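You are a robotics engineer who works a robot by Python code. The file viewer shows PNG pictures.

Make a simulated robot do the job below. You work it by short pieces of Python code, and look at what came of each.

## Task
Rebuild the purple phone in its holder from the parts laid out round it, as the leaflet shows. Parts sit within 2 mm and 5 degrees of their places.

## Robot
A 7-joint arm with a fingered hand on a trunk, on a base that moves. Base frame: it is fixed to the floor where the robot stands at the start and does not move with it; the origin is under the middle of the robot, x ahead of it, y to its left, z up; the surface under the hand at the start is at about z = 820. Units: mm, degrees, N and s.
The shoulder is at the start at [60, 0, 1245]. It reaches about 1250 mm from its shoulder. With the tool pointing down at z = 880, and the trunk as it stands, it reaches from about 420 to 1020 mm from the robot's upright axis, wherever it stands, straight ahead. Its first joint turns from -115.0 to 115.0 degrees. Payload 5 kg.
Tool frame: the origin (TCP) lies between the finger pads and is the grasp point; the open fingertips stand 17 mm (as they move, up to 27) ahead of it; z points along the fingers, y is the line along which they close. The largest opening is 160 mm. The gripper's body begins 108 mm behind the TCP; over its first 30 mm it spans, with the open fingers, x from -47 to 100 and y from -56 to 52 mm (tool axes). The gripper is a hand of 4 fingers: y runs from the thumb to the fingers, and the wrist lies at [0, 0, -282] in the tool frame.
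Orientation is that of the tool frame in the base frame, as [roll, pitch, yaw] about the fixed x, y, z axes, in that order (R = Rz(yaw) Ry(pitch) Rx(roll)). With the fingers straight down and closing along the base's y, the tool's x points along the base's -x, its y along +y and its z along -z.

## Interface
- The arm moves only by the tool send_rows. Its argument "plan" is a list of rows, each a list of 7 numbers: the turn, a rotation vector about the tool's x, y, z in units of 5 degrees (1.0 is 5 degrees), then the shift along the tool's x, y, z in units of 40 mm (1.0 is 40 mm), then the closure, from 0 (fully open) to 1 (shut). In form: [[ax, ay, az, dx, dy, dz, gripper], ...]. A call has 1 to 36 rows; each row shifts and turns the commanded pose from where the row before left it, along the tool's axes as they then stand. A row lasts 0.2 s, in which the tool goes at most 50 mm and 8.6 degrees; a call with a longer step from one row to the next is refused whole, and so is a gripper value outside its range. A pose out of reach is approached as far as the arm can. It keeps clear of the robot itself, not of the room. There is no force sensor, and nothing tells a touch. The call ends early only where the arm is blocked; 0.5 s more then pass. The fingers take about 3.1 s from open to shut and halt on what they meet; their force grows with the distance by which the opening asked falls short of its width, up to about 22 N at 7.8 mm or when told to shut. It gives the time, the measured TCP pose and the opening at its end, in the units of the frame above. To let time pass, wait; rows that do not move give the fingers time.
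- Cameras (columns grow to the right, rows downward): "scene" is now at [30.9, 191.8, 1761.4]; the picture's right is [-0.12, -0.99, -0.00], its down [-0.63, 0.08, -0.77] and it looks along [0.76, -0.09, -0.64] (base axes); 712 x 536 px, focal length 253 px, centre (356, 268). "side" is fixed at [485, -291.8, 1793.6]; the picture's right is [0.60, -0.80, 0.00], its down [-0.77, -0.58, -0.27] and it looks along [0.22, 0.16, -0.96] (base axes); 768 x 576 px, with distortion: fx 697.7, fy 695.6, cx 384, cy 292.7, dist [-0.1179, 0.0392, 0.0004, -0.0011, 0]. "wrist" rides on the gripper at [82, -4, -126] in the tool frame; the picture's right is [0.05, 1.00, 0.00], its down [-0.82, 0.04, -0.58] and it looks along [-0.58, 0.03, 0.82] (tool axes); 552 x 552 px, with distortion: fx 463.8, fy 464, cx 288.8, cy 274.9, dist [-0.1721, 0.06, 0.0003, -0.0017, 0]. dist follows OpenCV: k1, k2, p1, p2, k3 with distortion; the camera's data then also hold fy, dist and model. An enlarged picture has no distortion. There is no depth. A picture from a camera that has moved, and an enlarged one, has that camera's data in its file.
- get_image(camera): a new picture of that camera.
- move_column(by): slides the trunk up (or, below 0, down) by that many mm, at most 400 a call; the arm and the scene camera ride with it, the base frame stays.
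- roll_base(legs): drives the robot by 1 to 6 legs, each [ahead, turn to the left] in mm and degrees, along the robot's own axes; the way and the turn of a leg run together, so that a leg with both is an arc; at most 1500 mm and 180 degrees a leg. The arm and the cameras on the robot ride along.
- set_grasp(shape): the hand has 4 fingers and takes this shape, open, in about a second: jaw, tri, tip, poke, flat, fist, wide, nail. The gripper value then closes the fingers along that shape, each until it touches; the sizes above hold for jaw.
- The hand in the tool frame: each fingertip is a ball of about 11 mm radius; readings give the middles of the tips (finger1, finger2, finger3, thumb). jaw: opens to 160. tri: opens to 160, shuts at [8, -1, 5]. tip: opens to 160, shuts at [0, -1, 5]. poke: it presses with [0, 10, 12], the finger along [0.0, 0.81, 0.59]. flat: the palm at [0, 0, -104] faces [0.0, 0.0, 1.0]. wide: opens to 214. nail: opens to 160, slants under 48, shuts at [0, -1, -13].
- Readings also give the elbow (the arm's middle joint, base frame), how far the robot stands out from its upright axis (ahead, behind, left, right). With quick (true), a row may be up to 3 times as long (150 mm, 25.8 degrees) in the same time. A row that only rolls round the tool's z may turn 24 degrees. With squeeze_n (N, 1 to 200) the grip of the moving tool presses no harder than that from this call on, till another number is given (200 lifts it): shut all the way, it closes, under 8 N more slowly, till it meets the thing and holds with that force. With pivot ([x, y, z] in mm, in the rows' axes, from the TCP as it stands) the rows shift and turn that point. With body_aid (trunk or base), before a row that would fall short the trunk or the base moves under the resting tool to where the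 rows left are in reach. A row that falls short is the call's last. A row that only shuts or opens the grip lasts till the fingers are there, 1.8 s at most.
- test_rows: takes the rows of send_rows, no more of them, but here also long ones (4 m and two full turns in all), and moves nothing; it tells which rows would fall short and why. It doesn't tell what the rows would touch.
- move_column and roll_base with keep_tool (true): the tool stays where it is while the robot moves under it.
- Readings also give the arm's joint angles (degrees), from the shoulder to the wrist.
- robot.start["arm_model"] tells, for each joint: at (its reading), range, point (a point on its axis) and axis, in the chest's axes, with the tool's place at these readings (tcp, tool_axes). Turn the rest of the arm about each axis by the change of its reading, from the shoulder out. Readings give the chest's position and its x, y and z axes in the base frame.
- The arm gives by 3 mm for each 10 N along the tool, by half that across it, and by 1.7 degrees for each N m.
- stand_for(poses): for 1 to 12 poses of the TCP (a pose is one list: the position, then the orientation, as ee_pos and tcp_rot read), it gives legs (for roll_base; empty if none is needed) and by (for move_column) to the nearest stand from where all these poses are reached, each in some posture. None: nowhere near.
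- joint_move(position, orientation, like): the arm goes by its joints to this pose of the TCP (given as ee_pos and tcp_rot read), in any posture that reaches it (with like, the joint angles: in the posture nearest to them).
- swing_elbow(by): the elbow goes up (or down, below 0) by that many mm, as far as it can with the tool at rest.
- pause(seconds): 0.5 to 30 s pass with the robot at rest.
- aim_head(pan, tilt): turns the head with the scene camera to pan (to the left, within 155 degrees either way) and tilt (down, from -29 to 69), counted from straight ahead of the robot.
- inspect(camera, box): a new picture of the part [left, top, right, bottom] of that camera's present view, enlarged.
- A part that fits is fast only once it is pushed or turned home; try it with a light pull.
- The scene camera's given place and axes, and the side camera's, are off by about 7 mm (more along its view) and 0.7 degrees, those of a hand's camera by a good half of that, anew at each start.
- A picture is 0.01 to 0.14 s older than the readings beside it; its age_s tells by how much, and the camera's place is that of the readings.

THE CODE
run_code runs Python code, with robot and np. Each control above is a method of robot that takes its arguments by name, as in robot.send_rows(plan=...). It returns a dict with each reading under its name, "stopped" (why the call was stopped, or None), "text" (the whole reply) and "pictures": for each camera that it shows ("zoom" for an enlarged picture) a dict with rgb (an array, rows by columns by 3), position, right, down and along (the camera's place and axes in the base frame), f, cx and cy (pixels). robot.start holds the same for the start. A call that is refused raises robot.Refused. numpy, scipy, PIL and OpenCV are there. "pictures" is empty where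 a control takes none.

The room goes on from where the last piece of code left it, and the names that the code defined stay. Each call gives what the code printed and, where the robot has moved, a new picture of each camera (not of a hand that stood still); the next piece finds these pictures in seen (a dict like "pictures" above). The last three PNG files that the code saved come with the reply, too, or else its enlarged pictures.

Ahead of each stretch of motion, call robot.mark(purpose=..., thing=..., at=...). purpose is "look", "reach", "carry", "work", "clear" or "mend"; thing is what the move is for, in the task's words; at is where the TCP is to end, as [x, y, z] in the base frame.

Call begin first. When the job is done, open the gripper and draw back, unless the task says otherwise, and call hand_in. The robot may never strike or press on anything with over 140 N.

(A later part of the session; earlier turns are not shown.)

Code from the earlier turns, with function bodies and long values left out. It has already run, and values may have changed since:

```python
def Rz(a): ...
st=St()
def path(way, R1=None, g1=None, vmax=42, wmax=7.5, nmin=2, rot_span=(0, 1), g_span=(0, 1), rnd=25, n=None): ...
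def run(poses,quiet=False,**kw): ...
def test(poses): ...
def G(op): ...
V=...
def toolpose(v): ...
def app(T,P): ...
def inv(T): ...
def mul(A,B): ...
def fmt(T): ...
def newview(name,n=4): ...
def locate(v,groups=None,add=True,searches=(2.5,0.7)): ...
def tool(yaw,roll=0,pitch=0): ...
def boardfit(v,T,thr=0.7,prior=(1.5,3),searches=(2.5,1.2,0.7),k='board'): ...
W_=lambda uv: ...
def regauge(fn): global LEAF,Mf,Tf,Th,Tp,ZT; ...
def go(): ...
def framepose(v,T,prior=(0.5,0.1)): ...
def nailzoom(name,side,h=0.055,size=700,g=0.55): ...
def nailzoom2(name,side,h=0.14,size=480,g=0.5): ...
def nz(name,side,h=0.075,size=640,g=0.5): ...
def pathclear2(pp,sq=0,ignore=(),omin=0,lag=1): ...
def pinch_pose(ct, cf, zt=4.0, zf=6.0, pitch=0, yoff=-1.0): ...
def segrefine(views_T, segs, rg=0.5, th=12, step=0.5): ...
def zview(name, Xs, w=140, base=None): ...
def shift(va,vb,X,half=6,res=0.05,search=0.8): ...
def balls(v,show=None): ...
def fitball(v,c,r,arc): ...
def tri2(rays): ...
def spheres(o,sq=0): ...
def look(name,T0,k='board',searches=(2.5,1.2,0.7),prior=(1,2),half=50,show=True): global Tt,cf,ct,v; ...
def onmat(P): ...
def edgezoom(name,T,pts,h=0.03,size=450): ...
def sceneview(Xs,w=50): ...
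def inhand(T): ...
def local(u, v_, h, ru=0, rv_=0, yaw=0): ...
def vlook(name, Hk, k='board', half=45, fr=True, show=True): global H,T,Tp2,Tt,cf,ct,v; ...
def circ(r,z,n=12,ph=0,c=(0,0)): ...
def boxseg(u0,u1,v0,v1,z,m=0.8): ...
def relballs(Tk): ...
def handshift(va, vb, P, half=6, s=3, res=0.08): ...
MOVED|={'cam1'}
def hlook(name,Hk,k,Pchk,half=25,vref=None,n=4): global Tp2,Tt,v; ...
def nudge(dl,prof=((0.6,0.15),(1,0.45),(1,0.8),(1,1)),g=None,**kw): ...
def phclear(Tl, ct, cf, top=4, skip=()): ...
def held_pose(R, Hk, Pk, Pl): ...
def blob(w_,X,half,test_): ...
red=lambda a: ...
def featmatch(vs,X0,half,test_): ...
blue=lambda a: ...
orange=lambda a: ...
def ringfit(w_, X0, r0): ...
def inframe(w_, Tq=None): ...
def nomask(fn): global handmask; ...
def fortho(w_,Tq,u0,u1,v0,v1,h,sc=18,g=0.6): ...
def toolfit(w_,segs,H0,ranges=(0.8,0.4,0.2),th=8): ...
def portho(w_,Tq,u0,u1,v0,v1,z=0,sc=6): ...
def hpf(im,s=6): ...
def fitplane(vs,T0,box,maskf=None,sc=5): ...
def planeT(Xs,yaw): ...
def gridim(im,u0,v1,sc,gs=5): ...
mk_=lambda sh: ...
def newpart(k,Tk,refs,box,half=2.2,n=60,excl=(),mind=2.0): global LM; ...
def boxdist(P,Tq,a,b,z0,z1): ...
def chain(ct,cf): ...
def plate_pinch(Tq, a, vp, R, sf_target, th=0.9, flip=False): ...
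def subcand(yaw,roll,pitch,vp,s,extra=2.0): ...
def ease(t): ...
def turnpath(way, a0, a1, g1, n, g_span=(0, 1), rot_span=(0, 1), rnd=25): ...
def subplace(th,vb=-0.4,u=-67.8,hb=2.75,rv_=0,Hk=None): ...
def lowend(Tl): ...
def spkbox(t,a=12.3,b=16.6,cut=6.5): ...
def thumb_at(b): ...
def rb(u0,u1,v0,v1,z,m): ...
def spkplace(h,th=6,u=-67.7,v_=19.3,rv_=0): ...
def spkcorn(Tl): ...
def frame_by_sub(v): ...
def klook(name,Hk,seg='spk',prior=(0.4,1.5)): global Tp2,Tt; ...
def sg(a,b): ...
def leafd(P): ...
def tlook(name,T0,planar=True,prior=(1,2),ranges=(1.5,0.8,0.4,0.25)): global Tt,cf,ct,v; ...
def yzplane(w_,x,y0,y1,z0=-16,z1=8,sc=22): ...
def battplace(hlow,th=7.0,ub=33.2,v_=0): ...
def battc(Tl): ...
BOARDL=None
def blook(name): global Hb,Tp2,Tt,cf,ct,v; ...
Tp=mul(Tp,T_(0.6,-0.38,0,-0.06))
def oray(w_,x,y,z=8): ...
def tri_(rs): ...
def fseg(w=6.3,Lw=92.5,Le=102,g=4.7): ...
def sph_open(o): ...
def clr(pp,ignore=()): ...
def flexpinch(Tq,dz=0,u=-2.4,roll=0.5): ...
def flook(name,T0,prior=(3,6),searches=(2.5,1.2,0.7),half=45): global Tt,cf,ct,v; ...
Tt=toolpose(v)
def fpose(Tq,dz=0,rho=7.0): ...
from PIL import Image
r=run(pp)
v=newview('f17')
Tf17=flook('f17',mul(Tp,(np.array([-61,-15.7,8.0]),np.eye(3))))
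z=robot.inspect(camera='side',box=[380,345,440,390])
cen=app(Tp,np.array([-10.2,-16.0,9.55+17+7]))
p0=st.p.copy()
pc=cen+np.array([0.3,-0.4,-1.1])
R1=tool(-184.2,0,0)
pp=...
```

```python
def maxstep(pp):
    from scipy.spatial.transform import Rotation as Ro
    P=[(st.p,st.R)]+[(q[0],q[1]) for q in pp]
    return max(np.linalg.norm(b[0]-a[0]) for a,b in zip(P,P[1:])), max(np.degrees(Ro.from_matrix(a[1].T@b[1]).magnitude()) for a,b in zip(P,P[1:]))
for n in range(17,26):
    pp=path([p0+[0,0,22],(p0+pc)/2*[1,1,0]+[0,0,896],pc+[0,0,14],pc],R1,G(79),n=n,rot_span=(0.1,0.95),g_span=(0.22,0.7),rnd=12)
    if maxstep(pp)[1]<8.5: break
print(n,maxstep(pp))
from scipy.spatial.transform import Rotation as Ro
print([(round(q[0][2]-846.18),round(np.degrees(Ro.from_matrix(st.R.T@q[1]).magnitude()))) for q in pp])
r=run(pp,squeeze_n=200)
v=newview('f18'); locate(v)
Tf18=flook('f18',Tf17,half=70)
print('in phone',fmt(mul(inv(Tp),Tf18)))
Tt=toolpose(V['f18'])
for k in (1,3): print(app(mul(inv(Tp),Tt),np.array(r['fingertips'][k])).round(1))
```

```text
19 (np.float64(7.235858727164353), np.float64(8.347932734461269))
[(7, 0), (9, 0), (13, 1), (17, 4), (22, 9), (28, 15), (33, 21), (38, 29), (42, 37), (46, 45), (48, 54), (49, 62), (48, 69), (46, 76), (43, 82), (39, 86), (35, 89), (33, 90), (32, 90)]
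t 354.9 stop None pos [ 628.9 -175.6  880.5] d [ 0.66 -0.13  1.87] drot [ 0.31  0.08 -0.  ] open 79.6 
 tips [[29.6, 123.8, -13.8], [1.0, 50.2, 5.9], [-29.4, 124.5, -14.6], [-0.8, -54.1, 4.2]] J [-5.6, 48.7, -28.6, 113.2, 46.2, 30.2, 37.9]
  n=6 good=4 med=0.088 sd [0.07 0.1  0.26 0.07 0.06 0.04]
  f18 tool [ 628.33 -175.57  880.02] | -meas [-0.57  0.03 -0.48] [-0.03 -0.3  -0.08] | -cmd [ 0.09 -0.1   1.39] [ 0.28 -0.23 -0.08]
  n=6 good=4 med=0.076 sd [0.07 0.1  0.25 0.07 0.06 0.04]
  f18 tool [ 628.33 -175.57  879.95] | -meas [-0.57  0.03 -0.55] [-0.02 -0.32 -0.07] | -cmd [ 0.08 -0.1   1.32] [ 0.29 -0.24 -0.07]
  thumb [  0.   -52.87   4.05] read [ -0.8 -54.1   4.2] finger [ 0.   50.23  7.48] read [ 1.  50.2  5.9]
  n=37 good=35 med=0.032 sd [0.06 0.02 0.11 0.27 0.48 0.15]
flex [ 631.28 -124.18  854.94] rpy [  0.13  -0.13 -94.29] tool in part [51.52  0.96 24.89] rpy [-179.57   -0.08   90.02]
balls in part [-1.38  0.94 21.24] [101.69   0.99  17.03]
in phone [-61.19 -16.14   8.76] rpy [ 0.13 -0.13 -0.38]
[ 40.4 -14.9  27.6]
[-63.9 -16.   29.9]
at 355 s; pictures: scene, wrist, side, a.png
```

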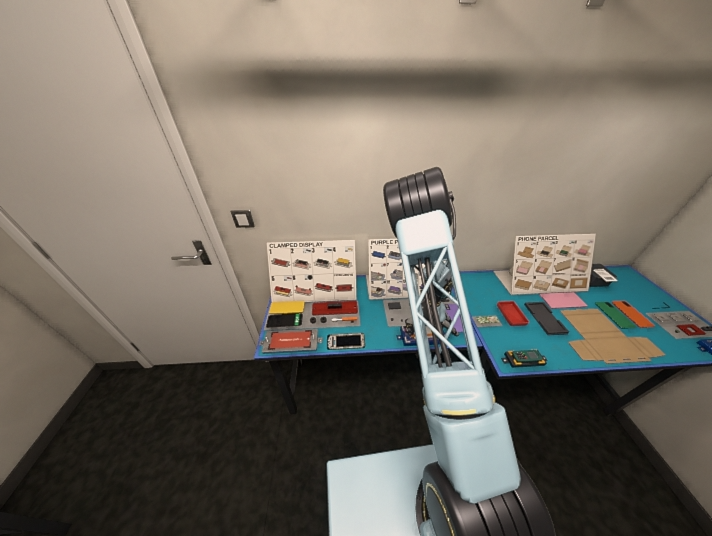

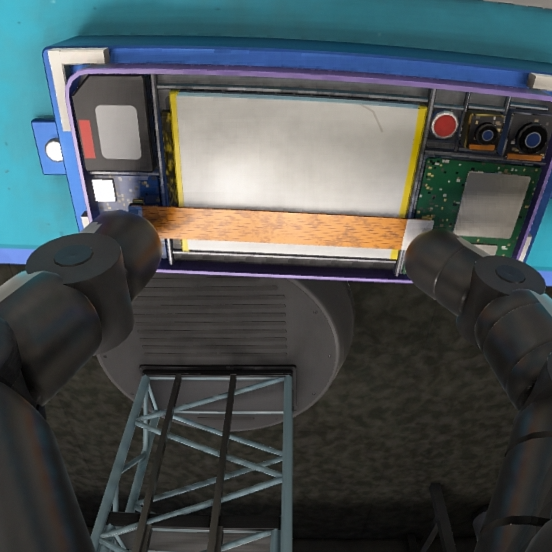

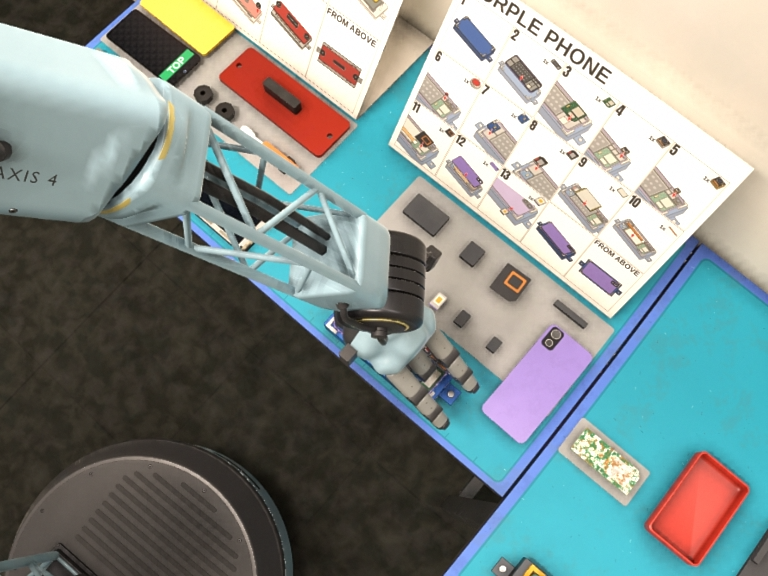

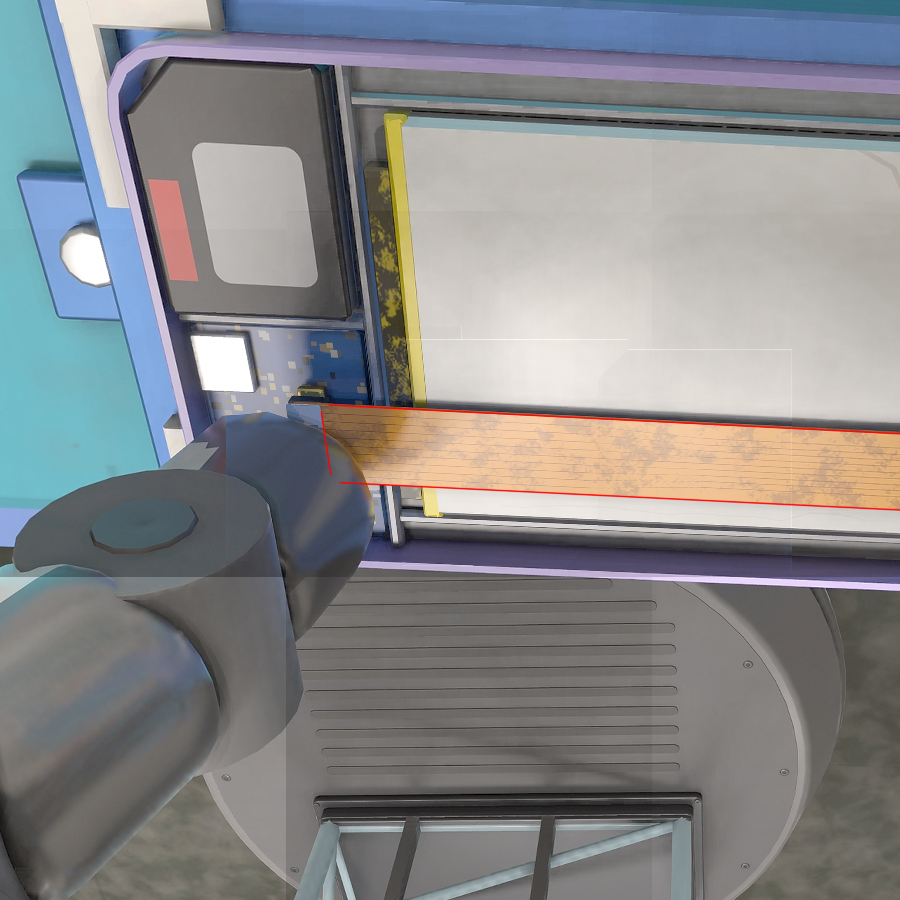

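```python
def rel_report(v,Tfl):
    out={}
    try:
        Tb_=boardfit(v,mul(Tp,BOARDL) if 'BOARDL' in globals() else None,k='board')
    except Exception as e: print('board',e)
    return out
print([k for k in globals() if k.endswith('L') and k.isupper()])
o=frame_by_sub(V['f18']); print('frame',fmt(o)); print('flex in it',fmt(mul(inv(o),Tf18)))
ims=[]
for box in ([110,170,190,250],[375,185,455,265]):
    z=robot.inspect(camera='wrist',box=box); im=z['pictures']['zoom']['rgb']
    ims.append(np.array(Image.fromarray((255*(im/255.)**0.6).astype(np.uint8)).resize((850,850),Image.LANCZOS)))
Image.fromarray(np.hstack(ims)).save('z.png')
```

```text
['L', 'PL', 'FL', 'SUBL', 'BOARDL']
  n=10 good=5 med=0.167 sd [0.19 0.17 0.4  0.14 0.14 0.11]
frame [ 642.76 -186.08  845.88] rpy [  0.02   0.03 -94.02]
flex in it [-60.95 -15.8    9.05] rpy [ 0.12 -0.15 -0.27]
at 355 s; pictures: z.png
```

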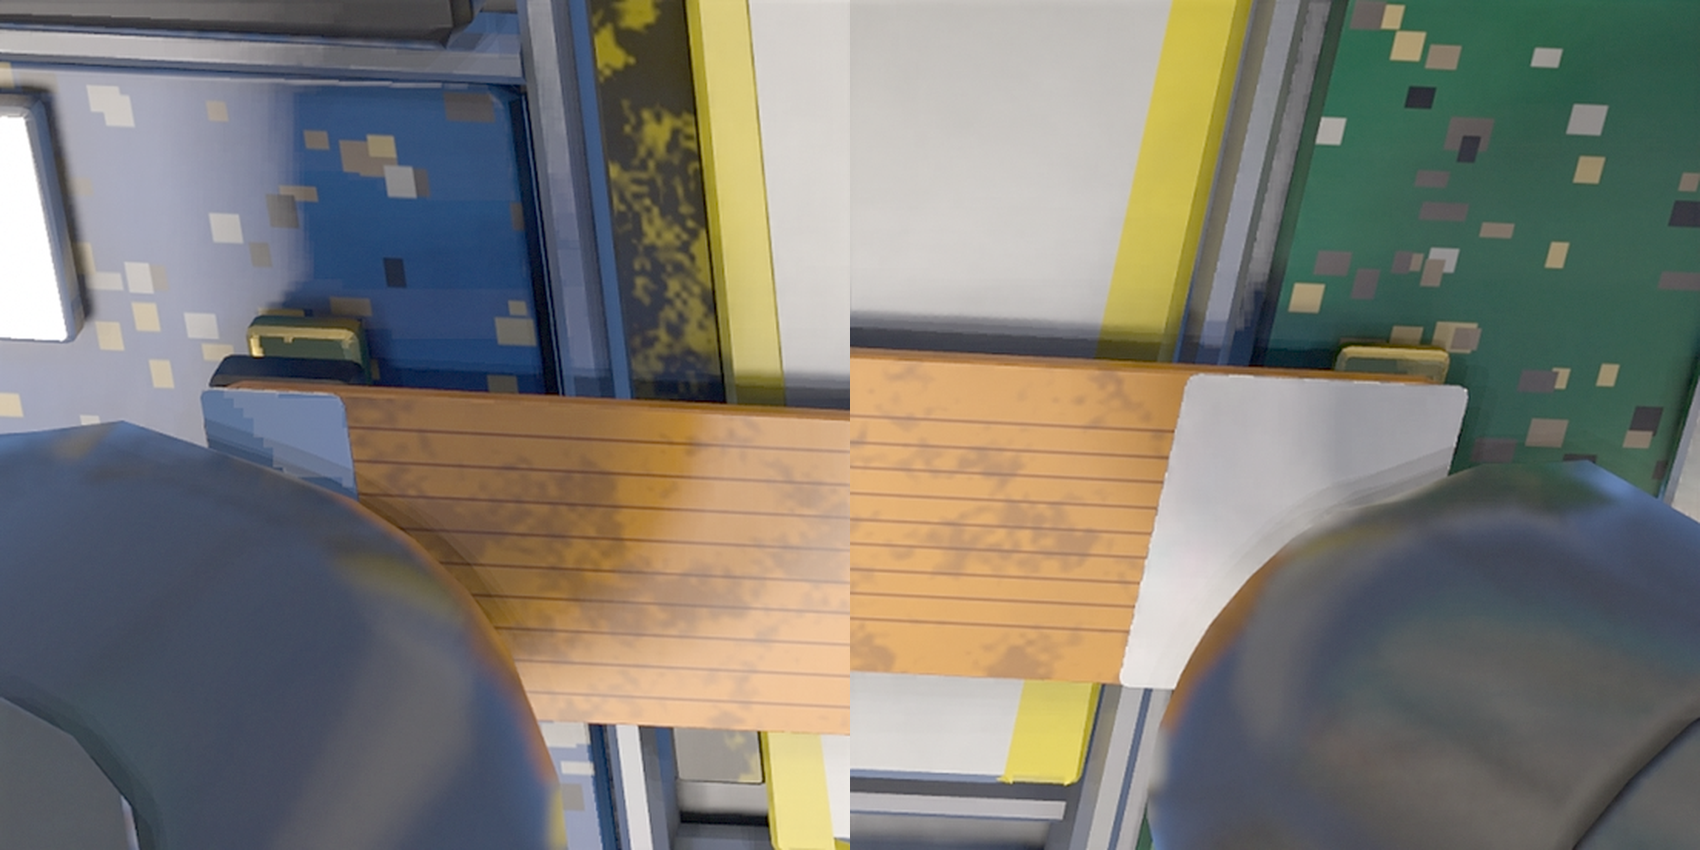

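```python
robot.mark(purpose='work',thing='flex cable plugs',at=[float(x) for x in cen+[0,0,-9]])
p0=st.p.copy(); R1=tool(-184.2,0.6,0)
lat=Tp[1]@np.array([-0.2,-0.7,0])
pp=[(p0+lat*a+[0,0,-h],R1,st.g) for a,h in ((0.6,3),(1,6),(1,8.5),(1,10.5),(1,12.3),(1,14),(1,14))]
r=run(pp)
v=newview('f19'); locate(v)
Tf19=flook('f19',mul(Tp,(np.array([-61.2,-16,8.0]),Rz(-0.3))),half=70)
print('in phone',fmt(mul(inv(Tp),Tf19)))
def ends(boxes=([110,190,190,270],[380,200,460,280])):
    ims=[]
    for box in boxes:
        z=robot.inspect(camera='wrist',box=box); im=z['pictures']['zoom']['rgb']
        ims.append(np.array(Image.fromarray((255*(im/255.)**0.6).astype(np.uint8)).resize((850,850),Image.LANCZOS)))
    Image.fromarray(np.hstack(ims)).save('z.png')
ends()
```

```text
t 356.4 stop None pos [ 628.1 -175.8  871.5] d [ 0.54 -0.58  6.87] drot [-0.4   0.03 -0.  ] open 79.2 
 tips [[29.6, 123.8, -13.8], [1.0, 50.2, 5.9], [-29.4, 124.5, -14.6], [0.2, -52.5, 4.0]] J [-6.6, 49.9, -29.1, 113.3, 47.3, 28.8, 37.7]
  n=4 good=2 med=0.094 sd [0.11 0.23 0.45 0.16 0.16 0.1 ]
  f19 tool [ 627.34 -174.91  870.85] | -meas [-0.76  0.89 -0.65] [-0.35 -0.26 -0.18] | -cmd [-0.22  0.31  6.22] [-0.75 -0.23 -0.18]
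  n=4 good=2 med=0.095 sd [0.11 0.23 0.45 0.16 0.16 0.1 ]
  f19 tool [ 627.35 -174.92  870.85] | -meas [-0.75  0.88 -0.65] [-0.35 -0.27 -0.18] | -cmd [-0.21  0.3   6.22] [-0.75 -0.24 -0.18]
  thumb [  0.   -52.3    3.78] read [  0.2 -52.5   4. ] finger [ 0.   49.94  4.  ] read [ 1.  50.2  5.9]
  n=31 good=30 med=0.029 sd [0.09 0.02 0.16 0.29 0.51 0.17]
flex [ 631.66 -124.38  853.74] rpy [ -0.34  -0.09 -94.38] tool in part [50.75 -0.54 17.01] rpy [178.76  -0.63  90.  ]
balls in part [-1.46 -0.49 12.1 ] [100.77  -0.51  14.1 ]
in phone [-61.02 -15.75   7.56] rpy [-0.34 -0.09 -0.47]
at 356 s; pictures: scene, wrist, side, a.png, z.png
```

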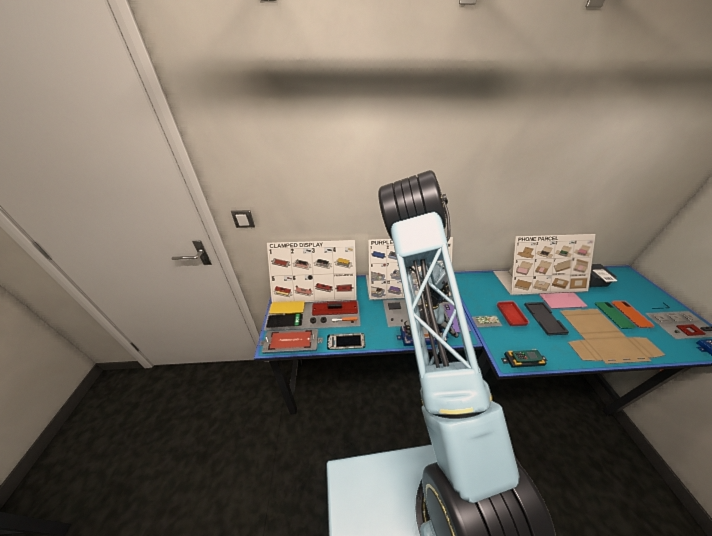

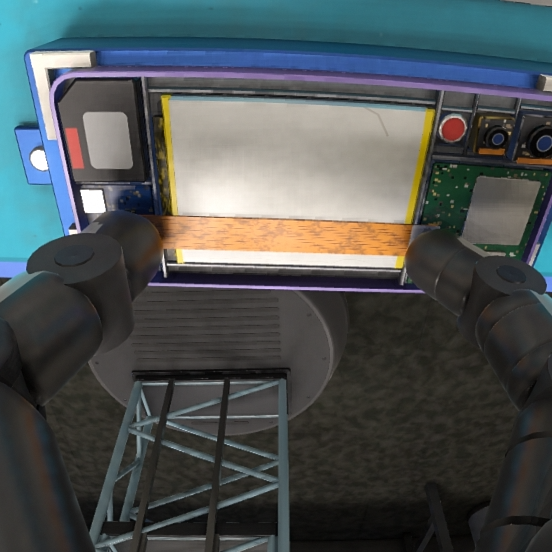

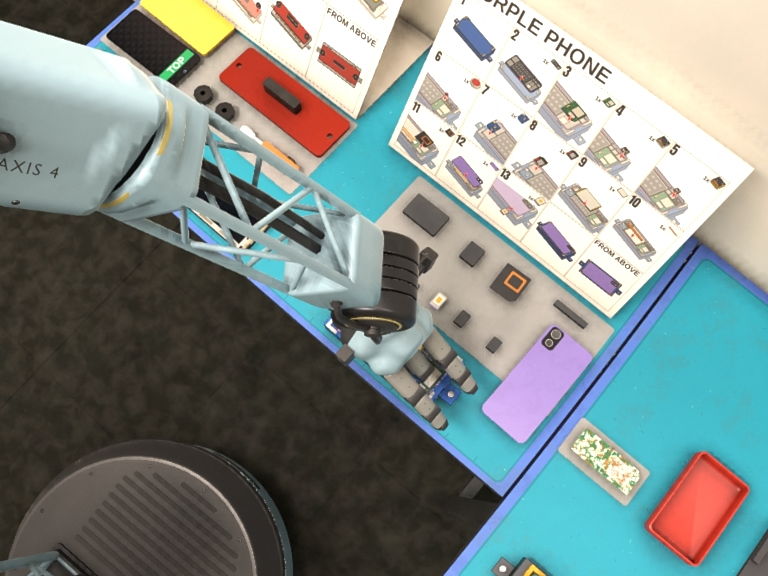

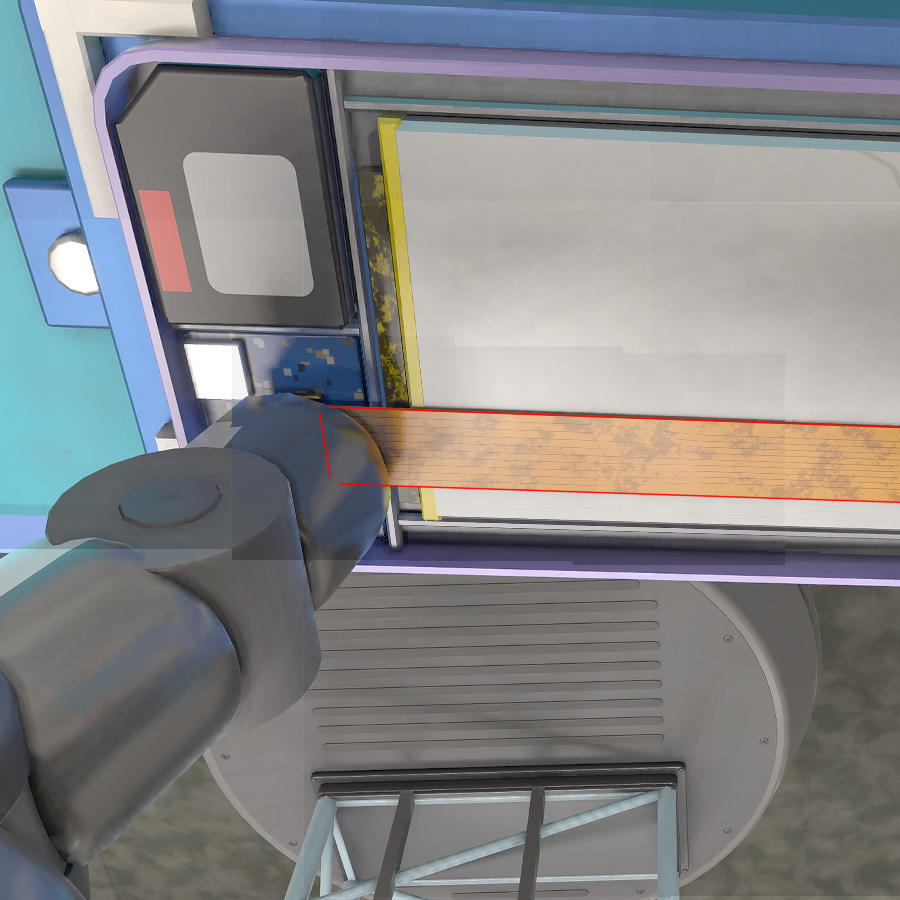

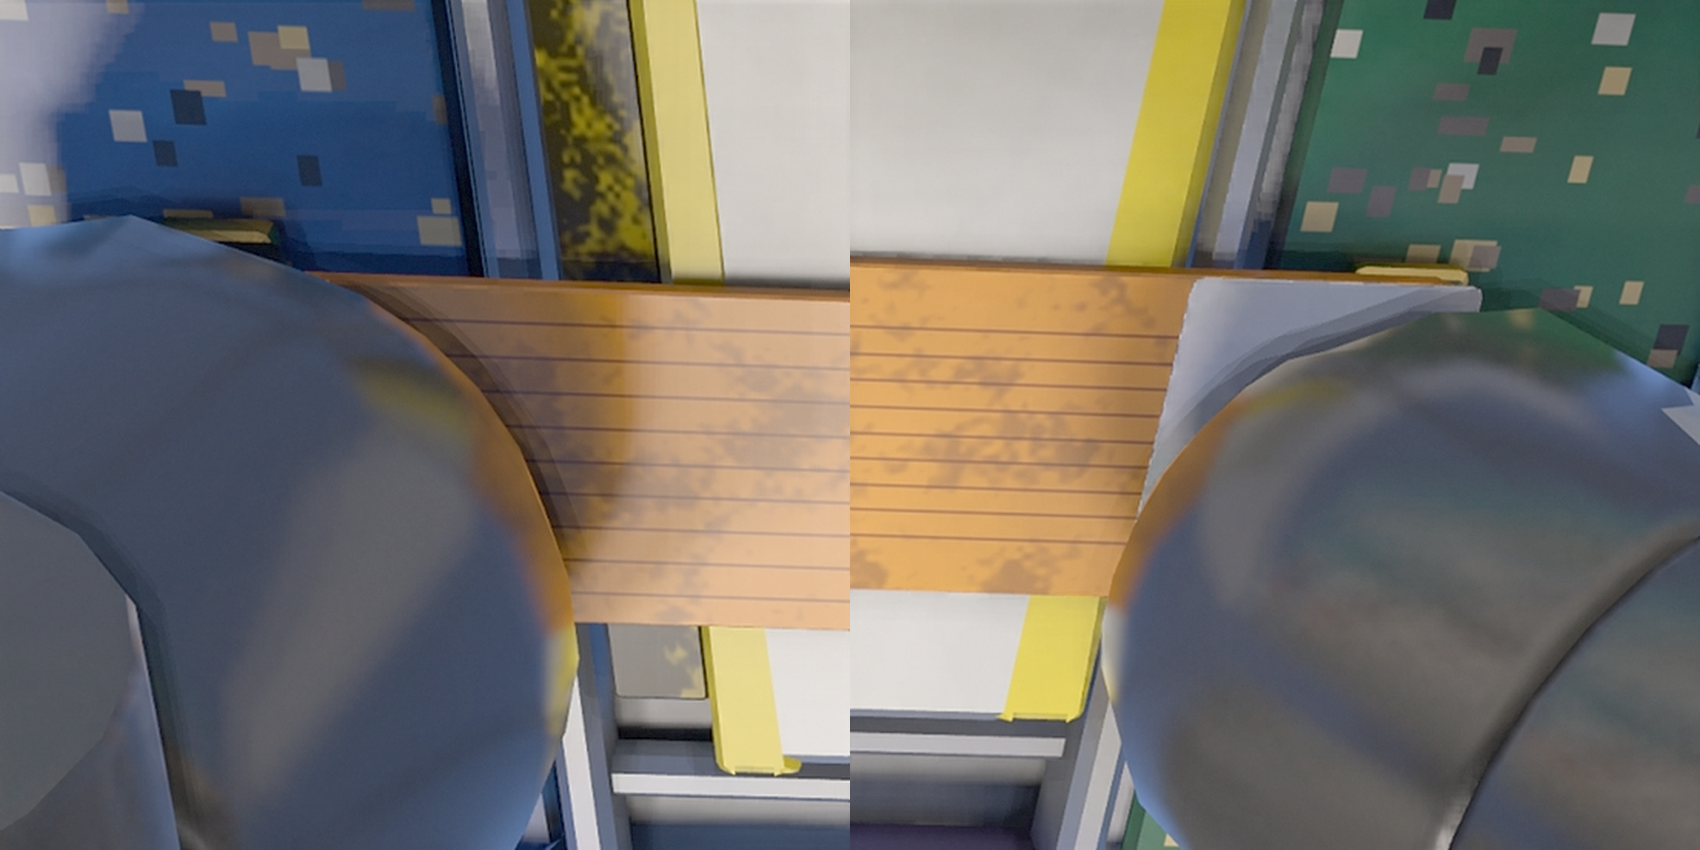

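```python
robot.mark(purpose='clear',thing='flex cable',at=[float(x) for x in st.p+[0,0,24]])
p0=st.p.copy()
pp=[(p0+[0,0,h],st.R,st.g) for h in (4,10,17,22,24)]
r=run(pp)
v=newview('f20'); locate(v)
Tf20=flook('f20',Tf19,half=70)
print('in phone',fmt(mul(inv(Tp),Tf20)))
o=frame_by_sub(V['f20']); print('frame',fmt(o)); print('flex in it',fmt(mul(inv(o),Tf20)))
ends(([120,155,200,235],[365,170,445,250]))
```

```text
t 357.6 stop None pos [ 627.2 -174.8  890.9] d [-0.36  0.42  2.27] drot [0.11 0.09 0.1 ] open 79.0 
 tips [[29.6, 123.8, -13.8], [0.3, 50.4, 6.8], [-29.4, 124.5, -14.6], [0.2, -52.5, 4.0]] J [-7.3, 48.0, -30.3, 113.7, 45.9, 30.7, 38.5]
  n=8 good=5 med=0.054 sd [0.07 0.09 0.21 0.07 0.05 0.03]
  f20 tool [ 627.08 -174.81  890.48] | -meas [-0.12 -0.01 -0.42] [ 0.03 -0.23 -0.22] | -cmd [-0.48  0.41  1.85] [ 0.13 -0.14 -0.12]
  n=8 good=5 med=0.058 sd [0.07 0.09 0.22 0.07 0.05 0.03]
  f20 tool [ 627.08 -174.82  890.53] | -meas [-0.12 -0.02 -0.37] [ 0.02 -0.23 -0.23] | -cmd [-0.47  0.4   1.9 ] [ 0.13 -0.14 -0.13]
  thumb [  0.   -52.15   3.99] read [  0.2 -52.5   4. ] finger [ 0.   50.65  6.86] read [ 0.3 50.4  6.8]
  n=38 good=38 med=0.039 sd [0.06 0.02 0.11 0.27 0.53 0.13]
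flex [ 631.78 -124.71  854.1 ] rpy [ -0.79   0.1  -94.32] tool in part [50.25 -1.41 36.49] rpy [179.44  -0.92  90.  ]
balls in part [-1.85 -1.34 32.  ] [100.97  -1.31  30.13]
in phone [-60.7  -15.6    7.92] rpy [-0.79  0.1  -0.41]
  n=13 good=10 med=0.114 sd [0.11 0.09 0.25 0.14 0.13 0.08]
frame [ 642.98 -186.54  845.93] rpy [ -0.01   0.01 -93.87]
flex in it [-60.93 -15.34   8.15] rpy [-0.78  0.08 -0.46]
at 358 s; pictures: scene, wrist, side, a.png, z.png
```

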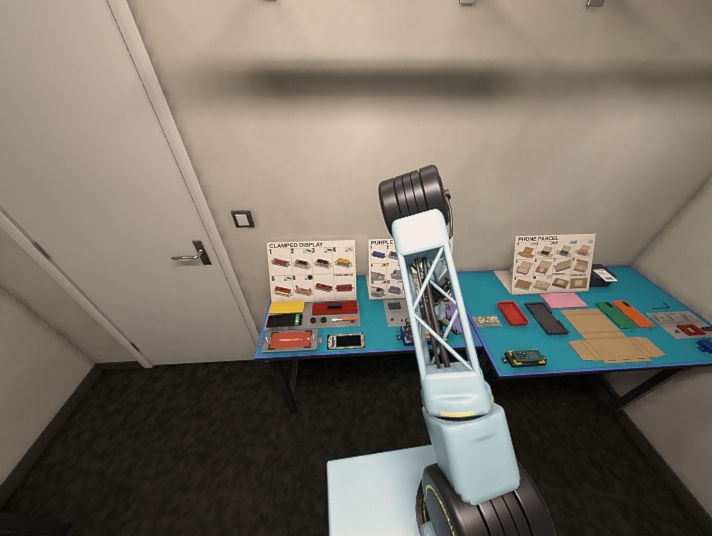

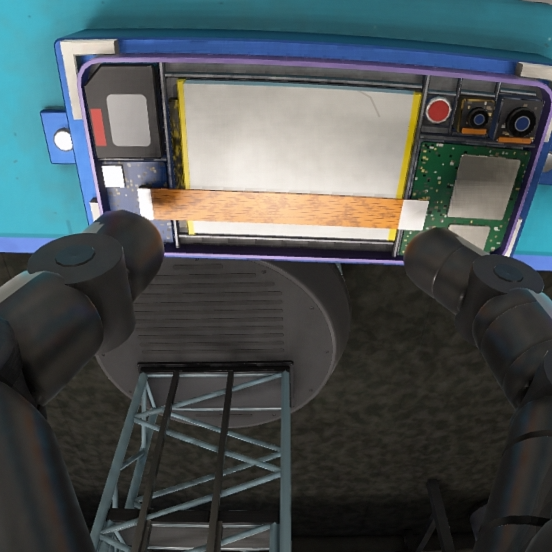

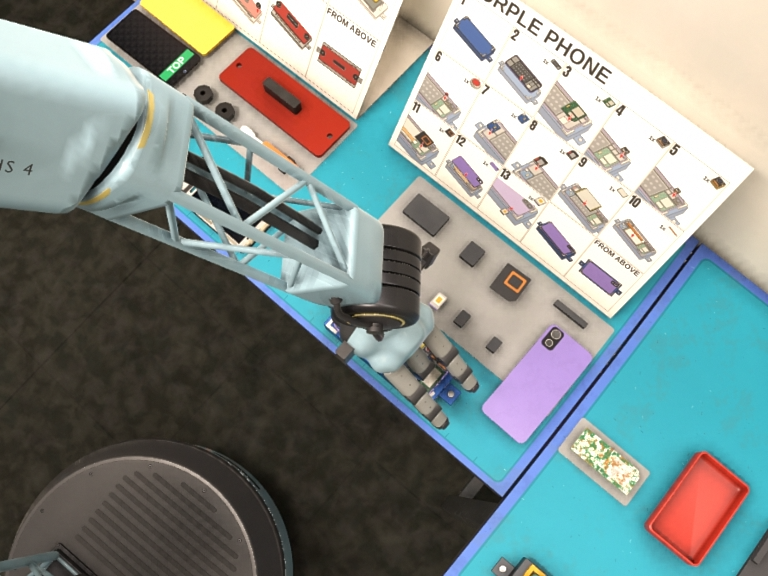

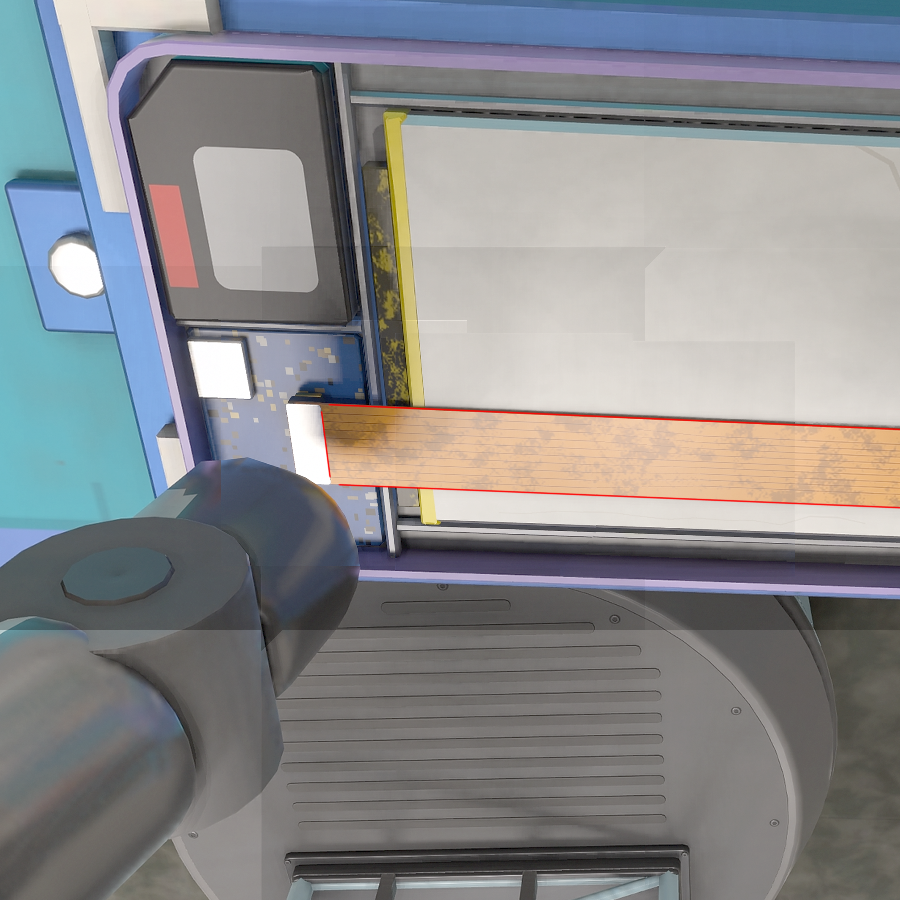

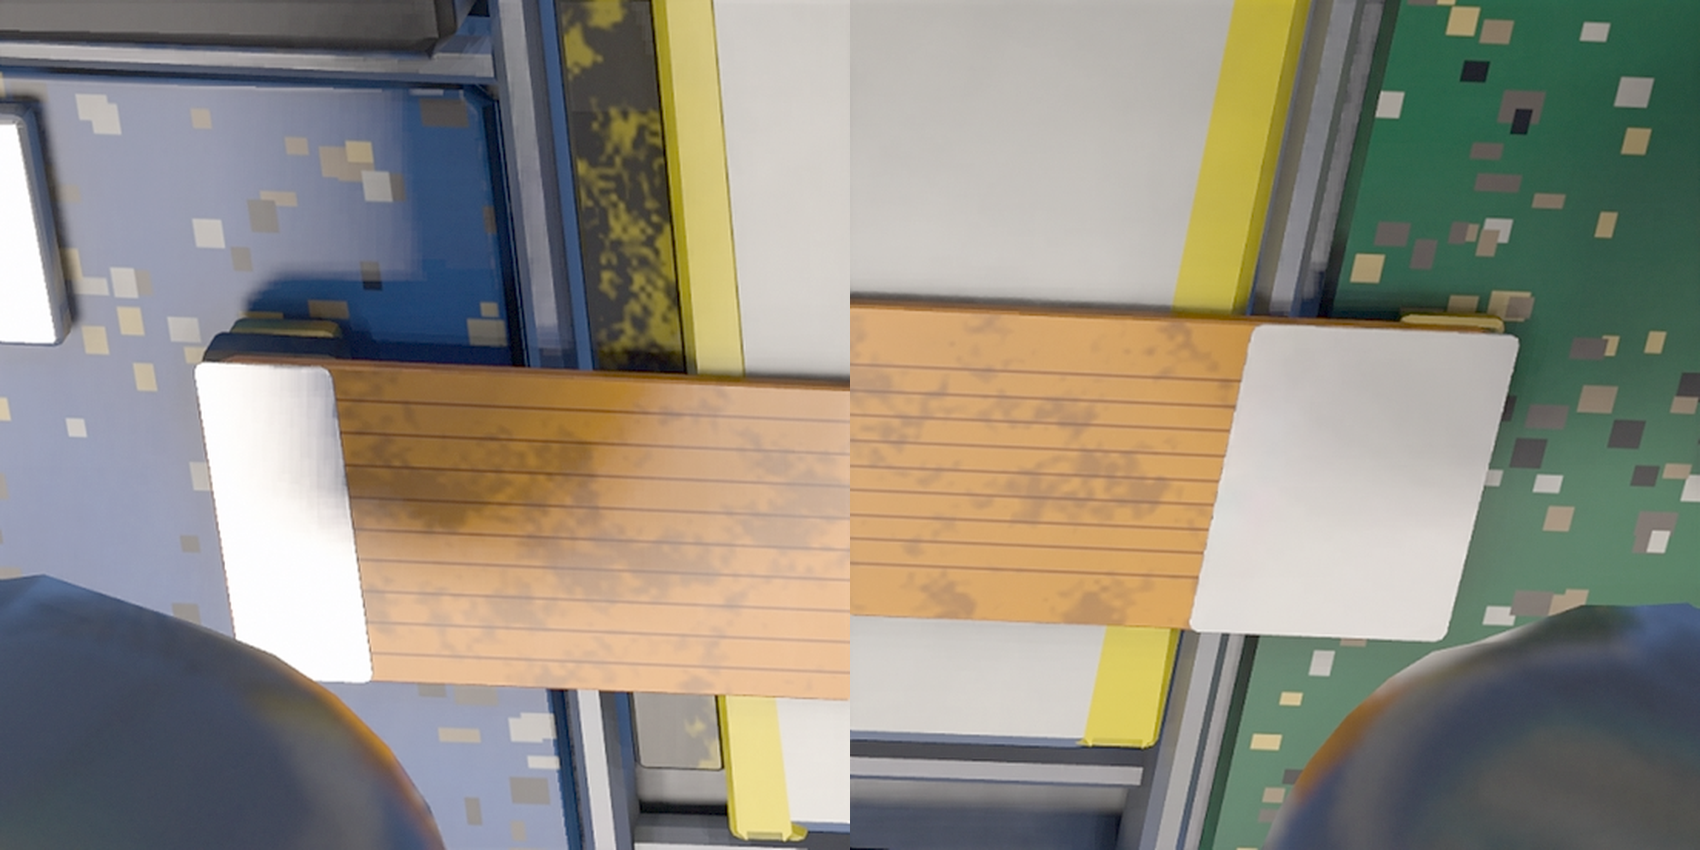

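```python
MOVED.add('flex') if isinstance(MOVED,set) else MOVED.append('flex')
z=robot.inspect(camera='side',box=[385,105,470,180]); Image.fromarray(z['pictures']['zoom']['rgb']).resize((1400,1050),Image.LANCZOS).save('a.png')
z=robot.inspect(camera='side',box=[470,250,555,315]); Image.fromarray(z['pictures']['zoom']['rgb']).resize((1200,900),Image.LANCZOS).save('b.png')
z=robot.inspect(camera='side',box=[435,140,555,230]); Image.fromarray(z['pictures']['zoom']['rgb']).resize((1400,1050),Image.LANCZOS).save('c.png')
```

```text
at 358 s; pictures: a.png, b.png, c.png
```

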